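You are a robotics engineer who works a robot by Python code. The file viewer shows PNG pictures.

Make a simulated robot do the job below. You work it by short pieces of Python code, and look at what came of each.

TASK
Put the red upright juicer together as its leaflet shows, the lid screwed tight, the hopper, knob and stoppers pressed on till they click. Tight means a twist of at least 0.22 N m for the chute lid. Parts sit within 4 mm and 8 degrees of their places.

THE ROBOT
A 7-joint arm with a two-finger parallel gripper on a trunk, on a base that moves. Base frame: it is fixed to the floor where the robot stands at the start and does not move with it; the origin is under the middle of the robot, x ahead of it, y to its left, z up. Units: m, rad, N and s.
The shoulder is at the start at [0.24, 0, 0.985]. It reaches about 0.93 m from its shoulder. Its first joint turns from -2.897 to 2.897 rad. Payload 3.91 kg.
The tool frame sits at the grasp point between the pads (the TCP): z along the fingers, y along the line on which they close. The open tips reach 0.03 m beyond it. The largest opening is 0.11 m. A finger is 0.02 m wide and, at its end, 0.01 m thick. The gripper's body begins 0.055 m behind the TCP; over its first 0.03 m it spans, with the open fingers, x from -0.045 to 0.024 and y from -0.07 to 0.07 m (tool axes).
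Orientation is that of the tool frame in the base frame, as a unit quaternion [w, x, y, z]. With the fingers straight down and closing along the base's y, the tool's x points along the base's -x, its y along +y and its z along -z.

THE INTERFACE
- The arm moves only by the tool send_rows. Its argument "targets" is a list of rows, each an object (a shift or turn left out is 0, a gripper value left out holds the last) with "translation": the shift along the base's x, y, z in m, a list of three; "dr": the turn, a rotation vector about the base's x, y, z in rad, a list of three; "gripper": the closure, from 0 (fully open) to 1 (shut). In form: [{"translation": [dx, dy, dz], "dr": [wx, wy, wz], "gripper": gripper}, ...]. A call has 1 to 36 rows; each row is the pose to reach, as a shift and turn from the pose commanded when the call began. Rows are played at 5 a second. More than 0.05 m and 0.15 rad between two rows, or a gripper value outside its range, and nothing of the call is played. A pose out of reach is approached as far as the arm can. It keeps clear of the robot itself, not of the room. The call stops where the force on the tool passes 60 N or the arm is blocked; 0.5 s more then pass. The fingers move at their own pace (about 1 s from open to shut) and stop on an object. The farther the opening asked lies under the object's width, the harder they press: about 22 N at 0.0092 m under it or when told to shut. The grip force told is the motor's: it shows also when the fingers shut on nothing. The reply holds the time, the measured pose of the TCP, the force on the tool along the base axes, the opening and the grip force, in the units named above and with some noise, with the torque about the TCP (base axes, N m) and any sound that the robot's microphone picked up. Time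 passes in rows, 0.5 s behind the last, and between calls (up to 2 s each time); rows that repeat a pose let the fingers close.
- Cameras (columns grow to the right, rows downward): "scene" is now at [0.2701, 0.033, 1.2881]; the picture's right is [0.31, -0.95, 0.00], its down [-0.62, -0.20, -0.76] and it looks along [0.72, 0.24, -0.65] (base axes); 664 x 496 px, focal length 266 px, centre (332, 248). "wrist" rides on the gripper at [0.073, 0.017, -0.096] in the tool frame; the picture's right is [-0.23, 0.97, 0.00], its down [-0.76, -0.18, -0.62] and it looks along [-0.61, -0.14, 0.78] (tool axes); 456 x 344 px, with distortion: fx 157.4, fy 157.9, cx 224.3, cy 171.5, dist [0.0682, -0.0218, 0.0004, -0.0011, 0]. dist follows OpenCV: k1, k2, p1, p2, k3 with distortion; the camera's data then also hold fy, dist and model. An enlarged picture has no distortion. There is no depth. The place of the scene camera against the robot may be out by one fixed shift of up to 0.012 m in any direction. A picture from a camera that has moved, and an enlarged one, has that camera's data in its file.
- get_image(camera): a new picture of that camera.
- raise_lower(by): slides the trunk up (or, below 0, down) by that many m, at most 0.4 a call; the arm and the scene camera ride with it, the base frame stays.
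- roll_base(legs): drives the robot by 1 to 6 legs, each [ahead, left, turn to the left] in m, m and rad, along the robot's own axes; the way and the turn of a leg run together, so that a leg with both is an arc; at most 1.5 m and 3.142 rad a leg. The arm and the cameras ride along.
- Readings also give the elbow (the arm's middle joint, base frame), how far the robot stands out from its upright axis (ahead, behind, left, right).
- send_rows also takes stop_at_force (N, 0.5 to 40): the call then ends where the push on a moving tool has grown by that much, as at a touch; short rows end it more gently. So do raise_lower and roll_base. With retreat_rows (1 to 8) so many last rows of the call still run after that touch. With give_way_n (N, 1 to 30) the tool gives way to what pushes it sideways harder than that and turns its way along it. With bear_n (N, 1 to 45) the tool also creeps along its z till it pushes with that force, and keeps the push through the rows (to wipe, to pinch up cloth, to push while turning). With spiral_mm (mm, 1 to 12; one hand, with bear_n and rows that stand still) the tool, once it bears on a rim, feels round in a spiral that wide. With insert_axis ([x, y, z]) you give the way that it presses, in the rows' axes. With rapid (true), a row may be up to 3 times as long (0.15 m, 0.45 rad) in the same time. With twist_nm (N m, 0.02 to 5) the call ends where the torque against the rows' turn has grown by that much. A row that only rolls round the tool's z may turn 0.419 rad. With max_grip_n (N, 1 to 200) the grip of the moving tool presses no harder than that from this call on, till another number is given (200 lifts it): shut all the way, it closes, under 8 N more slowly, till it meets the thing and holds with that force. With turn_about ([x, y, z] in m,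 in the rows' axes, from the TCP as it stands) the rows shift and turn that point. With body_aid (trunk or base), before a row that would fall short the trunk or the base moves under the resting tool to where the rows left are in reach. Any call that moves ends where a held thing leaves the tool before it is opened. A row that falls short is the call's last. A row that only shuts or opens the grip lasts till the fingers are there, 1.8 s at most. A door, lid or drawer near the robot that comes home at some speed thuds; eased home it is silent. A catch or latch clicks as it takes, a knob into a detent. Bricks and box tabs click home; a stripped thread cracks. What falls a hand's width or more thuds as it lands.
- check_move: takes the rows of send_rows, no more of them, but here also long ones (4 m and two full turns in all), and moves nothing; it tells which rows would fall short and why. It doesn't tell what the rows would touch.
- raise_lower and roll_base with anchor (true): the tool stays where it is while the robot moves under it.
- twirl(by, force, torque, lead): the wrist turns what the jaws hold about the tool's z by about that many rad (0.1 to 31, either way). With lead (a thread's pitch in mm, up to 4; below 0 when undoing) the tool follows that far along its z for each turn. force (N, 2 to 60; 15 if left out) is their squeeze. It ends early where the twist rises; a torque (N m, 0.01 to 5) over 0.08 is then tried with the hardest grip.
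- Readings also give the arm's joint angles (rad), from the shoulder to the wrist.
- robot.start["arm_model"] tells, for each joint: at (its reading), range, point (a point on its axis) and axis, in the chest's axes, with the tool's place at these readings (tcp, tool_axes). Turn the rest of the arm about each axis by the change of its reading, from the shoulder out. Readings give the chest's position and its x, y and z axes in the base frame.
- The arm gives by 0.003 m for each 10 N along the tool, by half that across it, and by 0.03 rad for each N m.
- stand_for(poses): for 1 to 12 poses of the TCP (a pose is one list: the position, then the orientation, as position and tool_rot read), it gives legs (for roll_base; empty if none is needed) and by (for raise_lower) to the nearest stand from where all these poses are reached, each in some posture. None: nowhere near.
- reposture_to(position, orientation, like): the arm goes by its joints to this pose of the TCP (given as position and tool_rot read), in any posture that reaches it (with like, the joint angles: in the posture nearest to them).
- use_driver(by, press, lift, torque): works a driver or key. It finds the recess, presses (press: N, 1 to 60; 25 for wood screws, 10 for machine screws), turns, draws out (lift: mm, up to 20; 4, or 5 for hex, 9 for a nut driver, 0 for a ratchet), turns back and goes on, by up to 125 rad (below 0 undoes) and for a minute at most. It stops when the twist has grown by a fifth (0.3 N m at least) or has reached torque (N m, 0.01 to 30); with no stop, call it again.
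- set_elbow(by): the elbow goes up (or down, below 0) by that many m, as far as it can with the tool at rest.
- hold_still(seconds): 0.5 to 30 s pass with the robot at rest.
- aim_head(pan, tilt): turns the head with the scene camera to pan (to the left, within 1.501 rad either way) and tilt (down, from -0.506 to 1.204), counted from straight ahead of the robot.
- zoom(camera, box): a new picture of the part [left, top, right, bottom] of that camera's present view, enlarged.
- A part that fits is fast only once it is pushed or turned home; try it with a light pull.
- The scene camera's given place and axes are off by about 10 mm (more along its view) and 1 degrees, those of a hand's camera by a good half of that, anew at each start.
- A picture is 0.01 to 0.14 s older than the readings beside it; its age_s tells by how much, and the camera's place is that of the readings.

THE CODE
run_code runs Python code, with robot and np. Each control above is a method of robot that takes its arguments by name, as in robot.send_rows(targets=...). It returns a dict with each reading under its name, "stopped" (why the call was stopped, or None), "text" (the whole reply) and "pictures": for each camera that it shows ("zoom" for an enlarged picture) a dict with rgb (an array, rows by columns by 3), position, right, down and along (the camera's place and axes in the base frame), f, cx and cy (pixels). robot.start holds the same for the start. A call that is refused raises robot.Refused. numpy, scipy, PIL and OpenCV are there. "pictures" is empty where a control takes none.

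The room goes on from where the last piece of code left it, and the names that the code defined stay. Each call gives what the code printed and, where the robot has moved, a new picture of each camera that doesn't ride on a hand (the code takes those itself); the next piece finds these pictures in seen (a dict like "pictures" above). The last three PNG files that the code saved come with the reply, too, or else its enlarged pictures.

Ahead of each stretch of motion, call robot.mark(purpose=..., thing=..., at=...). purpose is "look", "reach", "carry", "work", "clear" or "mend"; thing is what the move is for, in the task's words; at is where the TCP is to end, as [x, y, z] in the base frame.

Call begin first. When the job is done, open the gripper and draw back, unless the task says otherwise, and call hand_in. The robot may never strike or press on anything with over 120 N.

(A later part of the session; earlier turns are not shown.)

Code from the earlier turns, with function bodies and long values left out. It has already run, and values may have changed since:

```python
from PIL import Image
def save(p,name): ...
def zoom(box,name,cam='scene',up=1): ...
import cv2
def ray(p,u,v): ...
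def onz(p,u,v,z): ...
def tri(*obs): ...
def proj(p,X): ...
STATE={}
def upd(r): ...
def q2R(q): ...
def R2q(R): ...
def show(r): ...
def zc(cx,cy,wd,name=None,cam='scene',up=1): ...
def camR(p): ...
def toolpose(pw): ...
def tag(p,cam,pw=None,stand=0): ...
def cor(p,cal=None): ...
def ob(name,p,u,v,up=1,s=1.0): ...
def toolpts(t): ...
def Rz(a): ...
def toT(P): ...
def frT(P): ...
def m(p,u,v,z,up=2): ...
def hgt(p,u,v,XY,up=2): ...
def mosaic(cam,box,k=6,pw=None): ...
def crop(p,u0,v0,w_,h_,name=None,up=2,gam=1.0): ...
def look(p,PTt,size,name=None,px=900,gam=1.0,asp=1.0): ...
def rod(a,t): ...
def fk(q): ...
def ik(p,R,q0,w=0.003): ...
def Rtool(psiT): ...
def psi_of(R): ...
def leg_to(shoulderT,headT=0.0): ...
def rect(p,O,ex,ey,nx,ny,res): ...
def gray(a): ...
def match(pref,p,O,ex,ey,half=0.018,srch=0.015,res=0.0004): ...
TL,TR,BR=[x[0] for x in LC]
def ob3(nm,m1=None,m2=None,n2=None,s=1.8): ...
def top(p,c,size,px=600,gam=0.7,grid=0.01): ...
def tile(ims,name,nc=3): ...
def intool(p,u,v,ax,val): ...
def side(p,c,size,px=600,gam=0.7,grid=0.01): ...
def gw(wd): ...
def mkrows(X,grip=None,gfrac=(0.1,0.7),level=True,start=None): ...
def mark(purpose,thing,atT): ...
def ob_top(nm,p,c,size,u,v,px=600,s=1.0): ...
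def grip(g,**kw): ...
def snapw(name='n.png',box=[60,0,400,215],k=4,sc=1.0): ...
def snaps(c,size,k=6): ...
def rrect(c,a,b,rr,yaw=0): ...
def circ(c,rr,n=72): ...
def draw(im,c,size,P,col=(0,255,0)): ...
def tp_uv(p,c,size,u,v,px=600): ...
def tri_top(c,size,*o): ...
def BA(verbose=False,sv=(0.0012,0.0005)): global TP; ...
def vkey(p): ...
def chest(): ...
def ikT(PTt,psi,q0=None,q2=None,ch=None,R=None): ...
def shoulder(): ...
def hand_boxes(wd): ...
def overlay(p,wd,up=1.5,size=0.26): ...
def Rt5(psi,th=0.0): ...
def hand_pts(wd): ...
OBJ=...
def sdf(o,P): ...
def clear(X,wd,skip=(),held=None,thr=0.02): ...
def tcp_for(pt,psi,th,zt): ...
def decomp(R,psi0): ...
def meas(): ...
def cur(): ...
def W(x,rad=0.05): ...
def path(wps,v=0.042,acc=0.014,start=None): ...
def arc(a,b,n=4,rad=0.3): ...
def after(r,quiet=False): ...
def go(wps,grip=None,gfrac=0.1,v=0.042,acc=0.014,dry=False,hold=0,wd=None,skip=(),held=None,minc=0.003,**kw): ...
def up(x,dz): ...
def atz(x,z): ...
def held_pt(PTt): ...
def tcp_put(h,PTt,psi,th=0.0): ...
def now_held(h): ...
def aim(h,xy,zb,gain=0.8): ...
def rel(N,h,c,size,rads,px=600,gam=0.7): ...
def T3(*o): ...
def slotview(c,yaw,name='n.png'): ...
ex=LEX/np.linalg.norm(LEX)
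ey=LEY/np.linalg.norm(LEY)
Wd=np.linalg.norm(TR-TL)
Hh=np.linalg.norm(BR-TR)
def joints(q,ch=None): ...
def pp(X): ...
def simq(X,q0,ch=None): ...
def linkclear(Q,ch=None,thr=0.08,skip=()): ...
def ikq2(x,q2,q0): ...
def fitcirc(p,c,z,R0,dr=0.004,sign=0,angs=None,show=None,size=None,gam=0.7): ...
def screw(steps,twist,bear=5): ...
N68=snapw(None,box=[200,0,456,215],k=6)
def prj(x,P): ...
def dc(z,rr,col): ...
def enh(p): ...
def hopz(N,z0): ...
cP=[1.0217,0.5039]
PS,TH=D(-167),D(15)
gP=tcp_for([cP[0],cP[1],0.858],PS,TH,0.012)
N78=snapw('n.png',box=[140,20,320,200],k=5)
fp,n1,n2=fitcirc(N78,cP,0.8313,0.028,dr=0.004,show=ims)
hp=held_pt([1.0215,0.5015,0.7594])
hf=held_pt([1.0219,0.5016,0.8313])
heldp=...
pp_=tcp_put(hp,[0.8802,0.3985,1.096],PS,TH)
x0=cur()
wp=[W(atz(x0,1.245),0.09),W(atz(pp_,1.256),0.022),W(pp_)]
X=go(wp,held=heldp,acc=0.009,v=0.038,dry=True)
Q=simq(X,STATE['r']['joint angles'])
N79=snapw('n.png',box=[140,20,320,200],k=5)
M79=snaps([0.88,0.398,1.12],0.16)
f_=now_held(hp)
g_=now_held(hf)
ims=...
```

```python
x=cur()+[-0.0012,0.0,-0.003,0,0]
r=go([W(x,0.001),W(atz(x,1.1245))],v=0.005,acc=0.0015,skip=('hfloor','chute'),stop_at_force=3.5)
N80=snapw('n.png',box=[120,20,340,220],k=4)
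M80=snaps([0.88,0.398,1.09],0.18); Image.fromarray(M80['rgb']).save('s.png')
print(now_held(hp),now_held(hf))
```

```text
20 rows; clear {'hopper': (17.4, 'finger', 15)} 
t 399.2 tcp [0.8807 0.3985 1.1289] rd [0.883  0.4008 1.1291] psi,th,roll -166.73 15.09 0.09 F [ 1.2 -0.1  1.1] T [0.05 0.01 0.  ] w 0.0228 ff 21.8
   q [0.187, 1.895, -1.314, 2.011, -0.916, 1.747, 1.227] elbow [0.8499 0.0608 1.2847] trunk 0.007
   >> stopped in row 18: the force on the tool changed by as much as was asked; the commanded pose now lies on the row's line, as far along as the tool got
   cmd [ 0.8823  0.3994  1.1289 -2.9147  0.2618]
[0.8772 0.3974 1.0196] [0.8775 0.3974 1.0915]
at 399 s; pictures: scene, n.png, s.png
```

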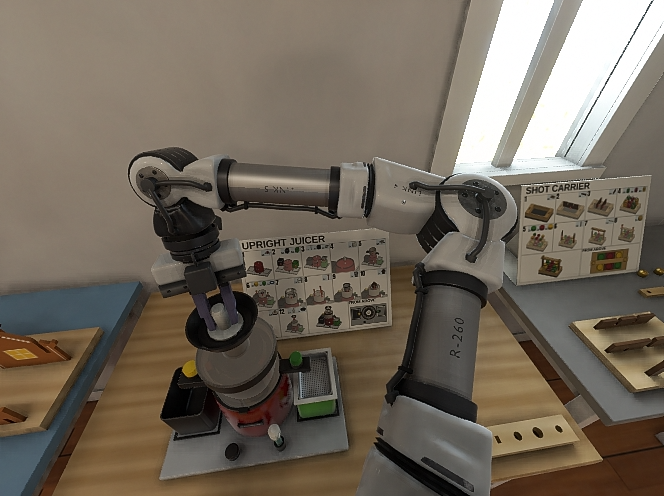

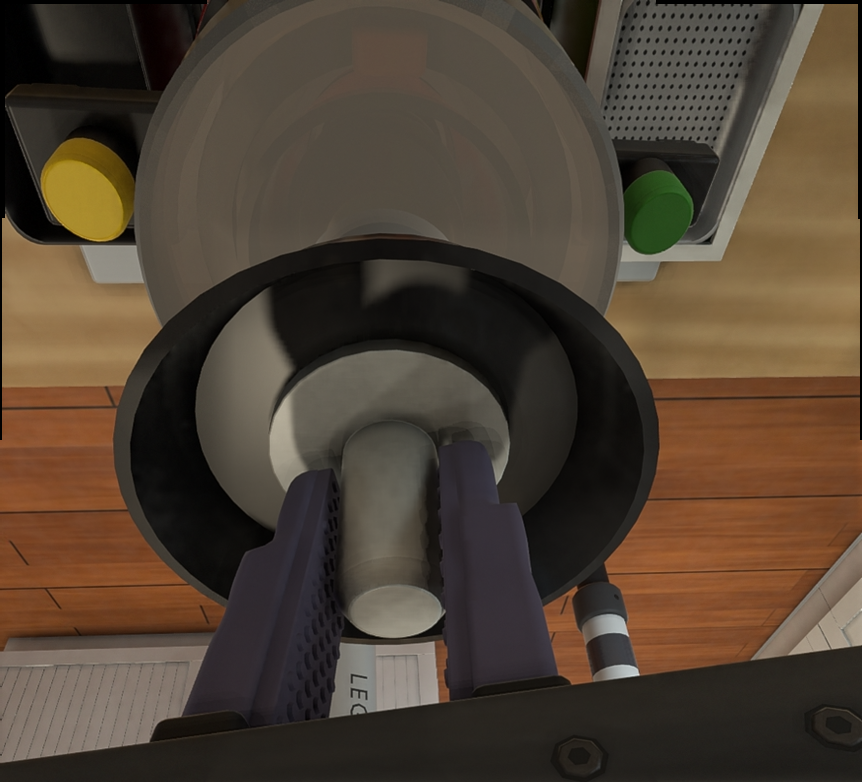

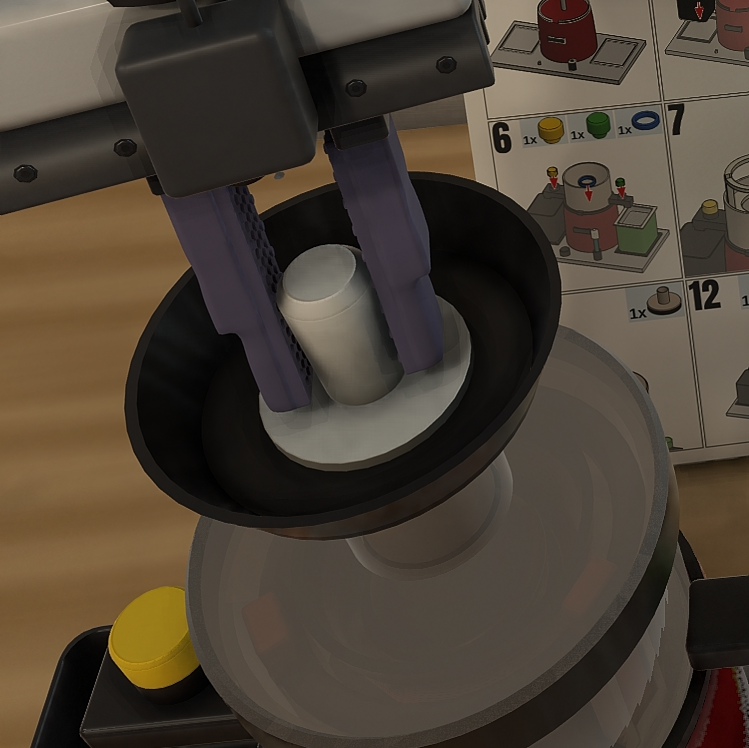

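```python
OBJ['handle']=('cyl',0.8803,0.3985,0.0115,1.09,1.137)
xe=np.array([0.875,0.20,1.20,PS,0.0])
mark('clear','pusher',xe)
r=grip(gw(0.048))
x0=cur()
r=go([W(atz(x0,1.215),0.035),W(xe)],skip=('hfloor','chute'),acc=0.011)
M81=snaps([0.87,0.40,0.92],0.46,k=5); Image.fromarray(M81['rgb']).save('s.png')
N81=snapw('n.png',box=[0,0,330,260],k=4)
```

```text
t 400.2 tcp [0.8826 0.3976 1.1293] rd [0.8838 0.3986 1.1302] psi,th,roll -166.64 15.21 0.02 F [0.5 0.4 0.1] T [-0.02  0.01  0.01] w 0.0475 ff 0.0
   q [0.19, 1.895, -1.314, 2.011, -0.918, 1.749, 1.223] elbow [0.8517 0.0635 1.2833] trunk 0.007
   >> mean force: [-0.05, -0.17, -0.09]
11 rows; clear {'hopper': (7.7, 'finger', 0), 'handle': (11.8, 'finger', 0)} 
t 402.7 tcp [0.8755 0.2004 1.2013] rd [0.8769 0.2015 1.2008] psi,th,roll -166.87 0.05 0.16 F [-0.3 -0.4  0. ] T [-0.02 -0.01 -0.03] w 0.0475 ff 0.0
   q [0.866, 1.913, -0.998, 2.161, -0.953, 1.812, 0.789] elbow [ 0.671  -0.0769  1.2993] trunk 0.007
   cmd [ 0.875   0.2     1.2    -2.9147  0.    ]
at 403 s; pictures: scene, s.png, n.png
```

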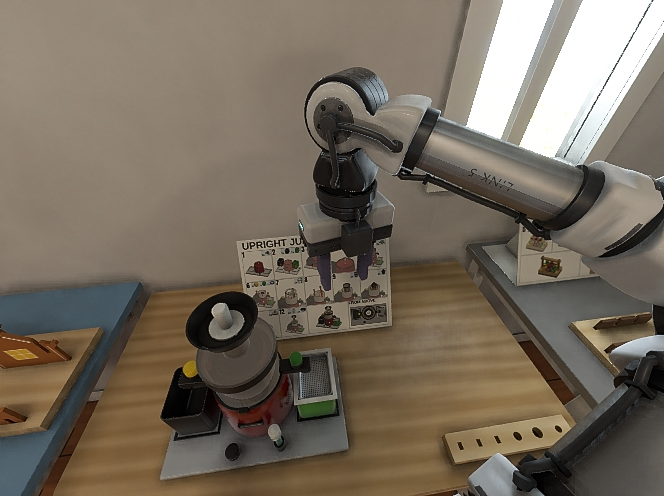

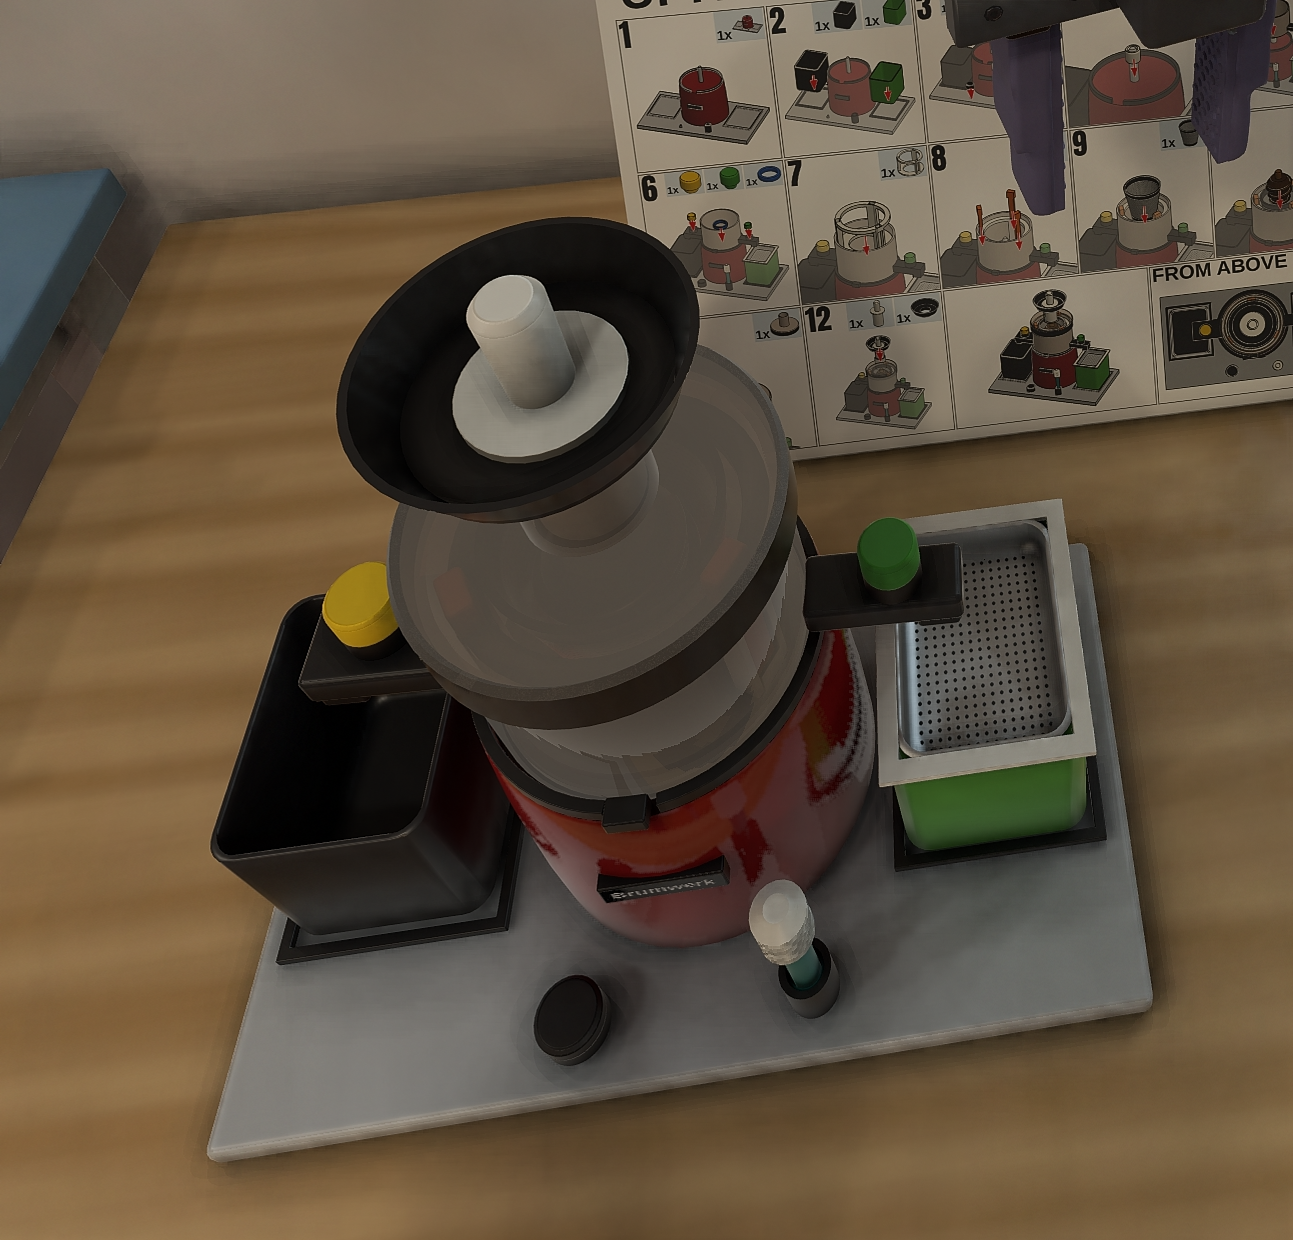

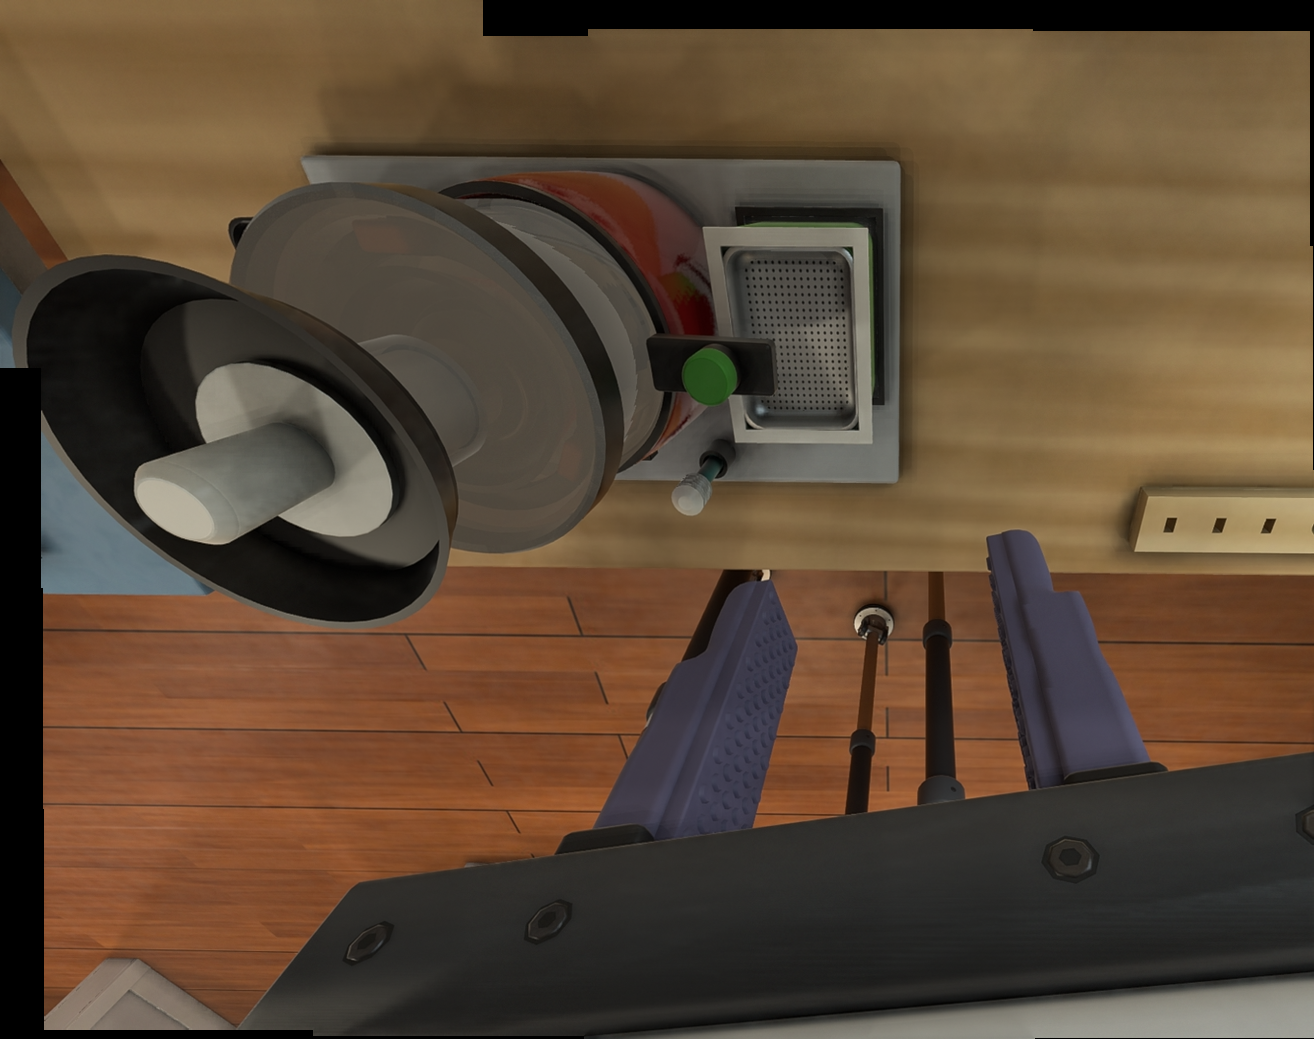

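```python
ims=[]
for p_ in (N81,M81):
    c=[0.880,0.2655,0.876]; im=top(p_,c,0.14,px=560); draw(im,c,0.14,rrect(c,0.114,0.090,0.0005)); ims.append(im)
    c=[0.880,0.2655,0.777]; im=top(p_,c,0.14,px=560); draw(im,c,0.14,rrect(c,0.124,0.098,0.0005)); ims.append(im)
c=[0.880,0.5355,0.873]; im=top(M81,c,0.14,px=560); draw(im,c,0.14,rrect(c,0.108,0.084,0.01)); ims.append(im)
c=[0.880,0.5355,0.777]; im=top(M81,c,0.14,px=560); draw(im,c,0.14,rrect(c,0.124,0.098,0.0005)); ims.append(im)
tile([ims[i] for i in (0,2,4,1,3,5)],'t.png',3)
cA_=TL+ex*Wd*0.855+ey*Hh*0.83
im=rect(N68,cA_,ex,ey,1300,900,0.0001); Image.fromarray((255*(im/255.)**0.7).astype(np.uint8)).save('leaf.png')
```

```text
at 403 s; pictures: t.png, leaf.png
```

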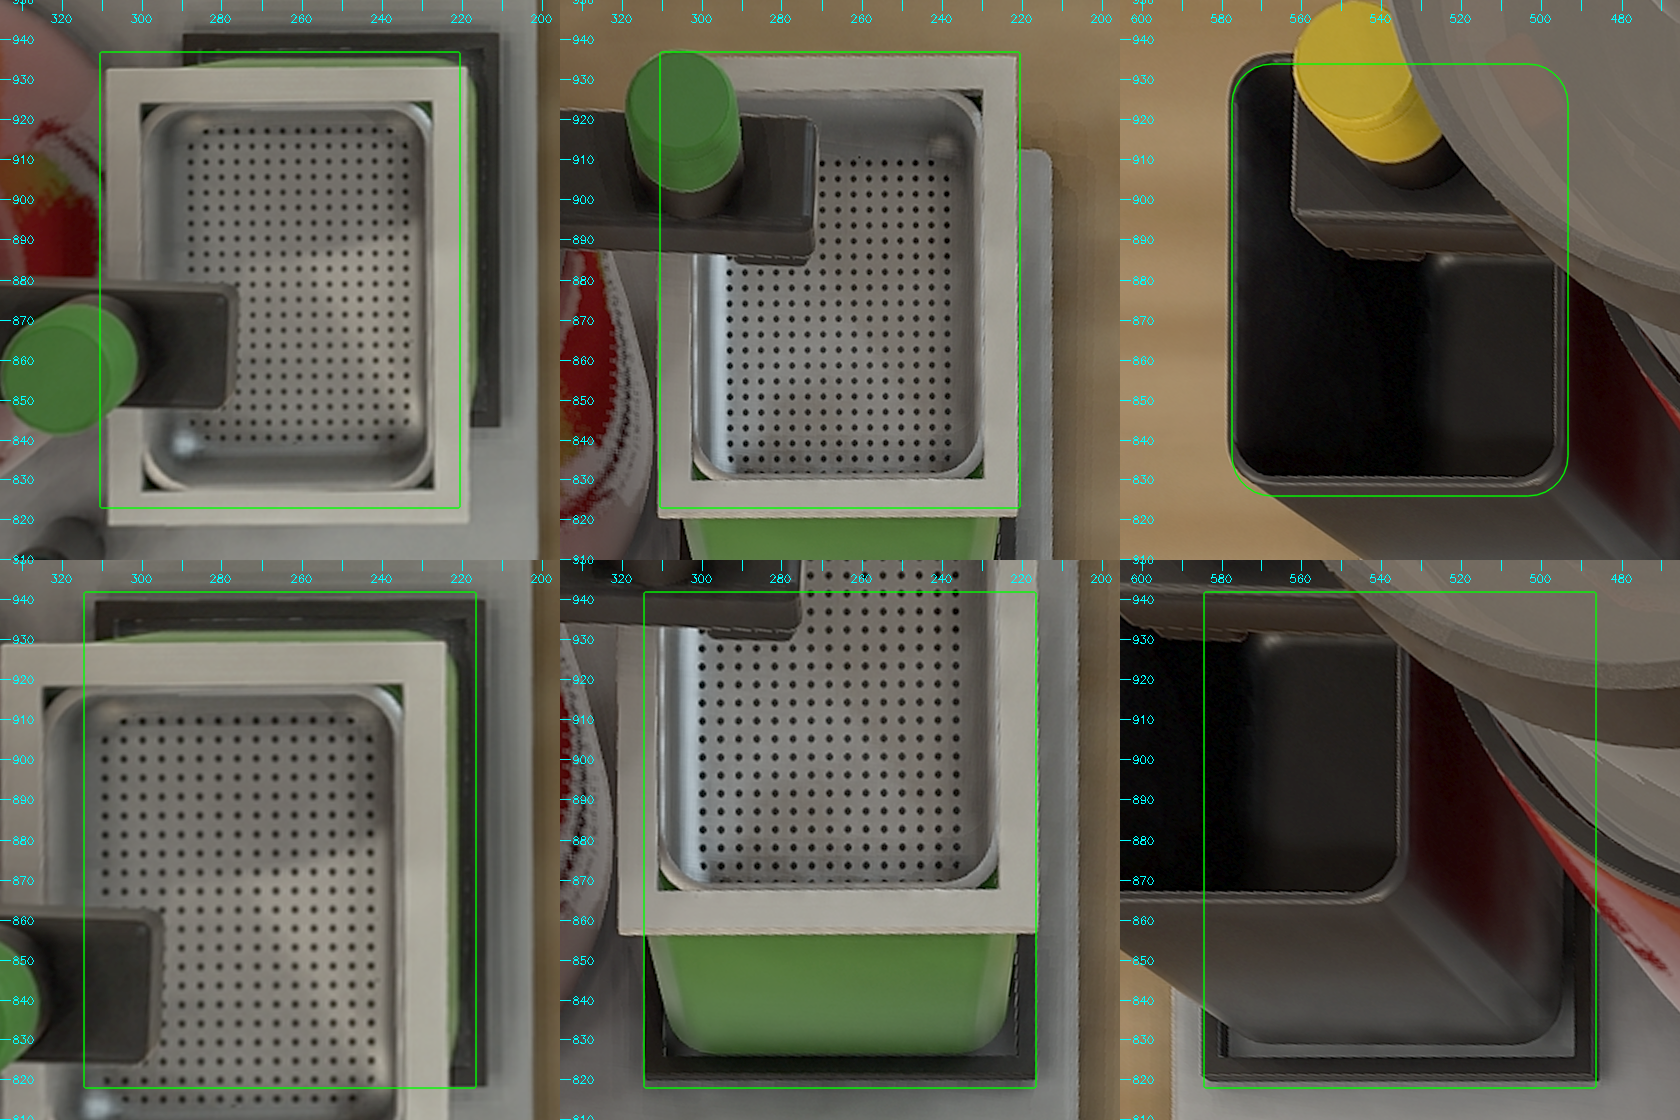

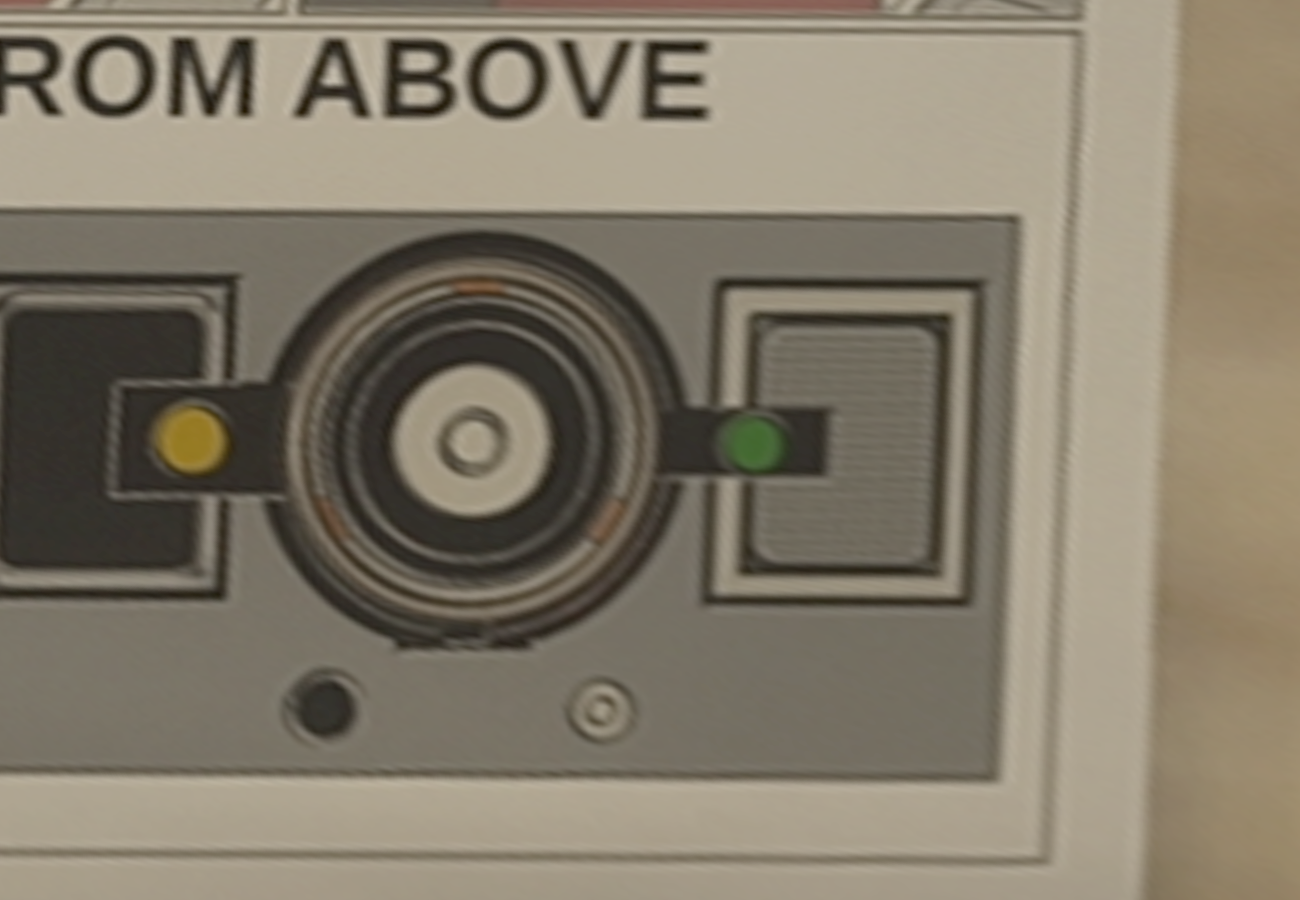

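Request:
hand_in()

```text
Handed in.
```

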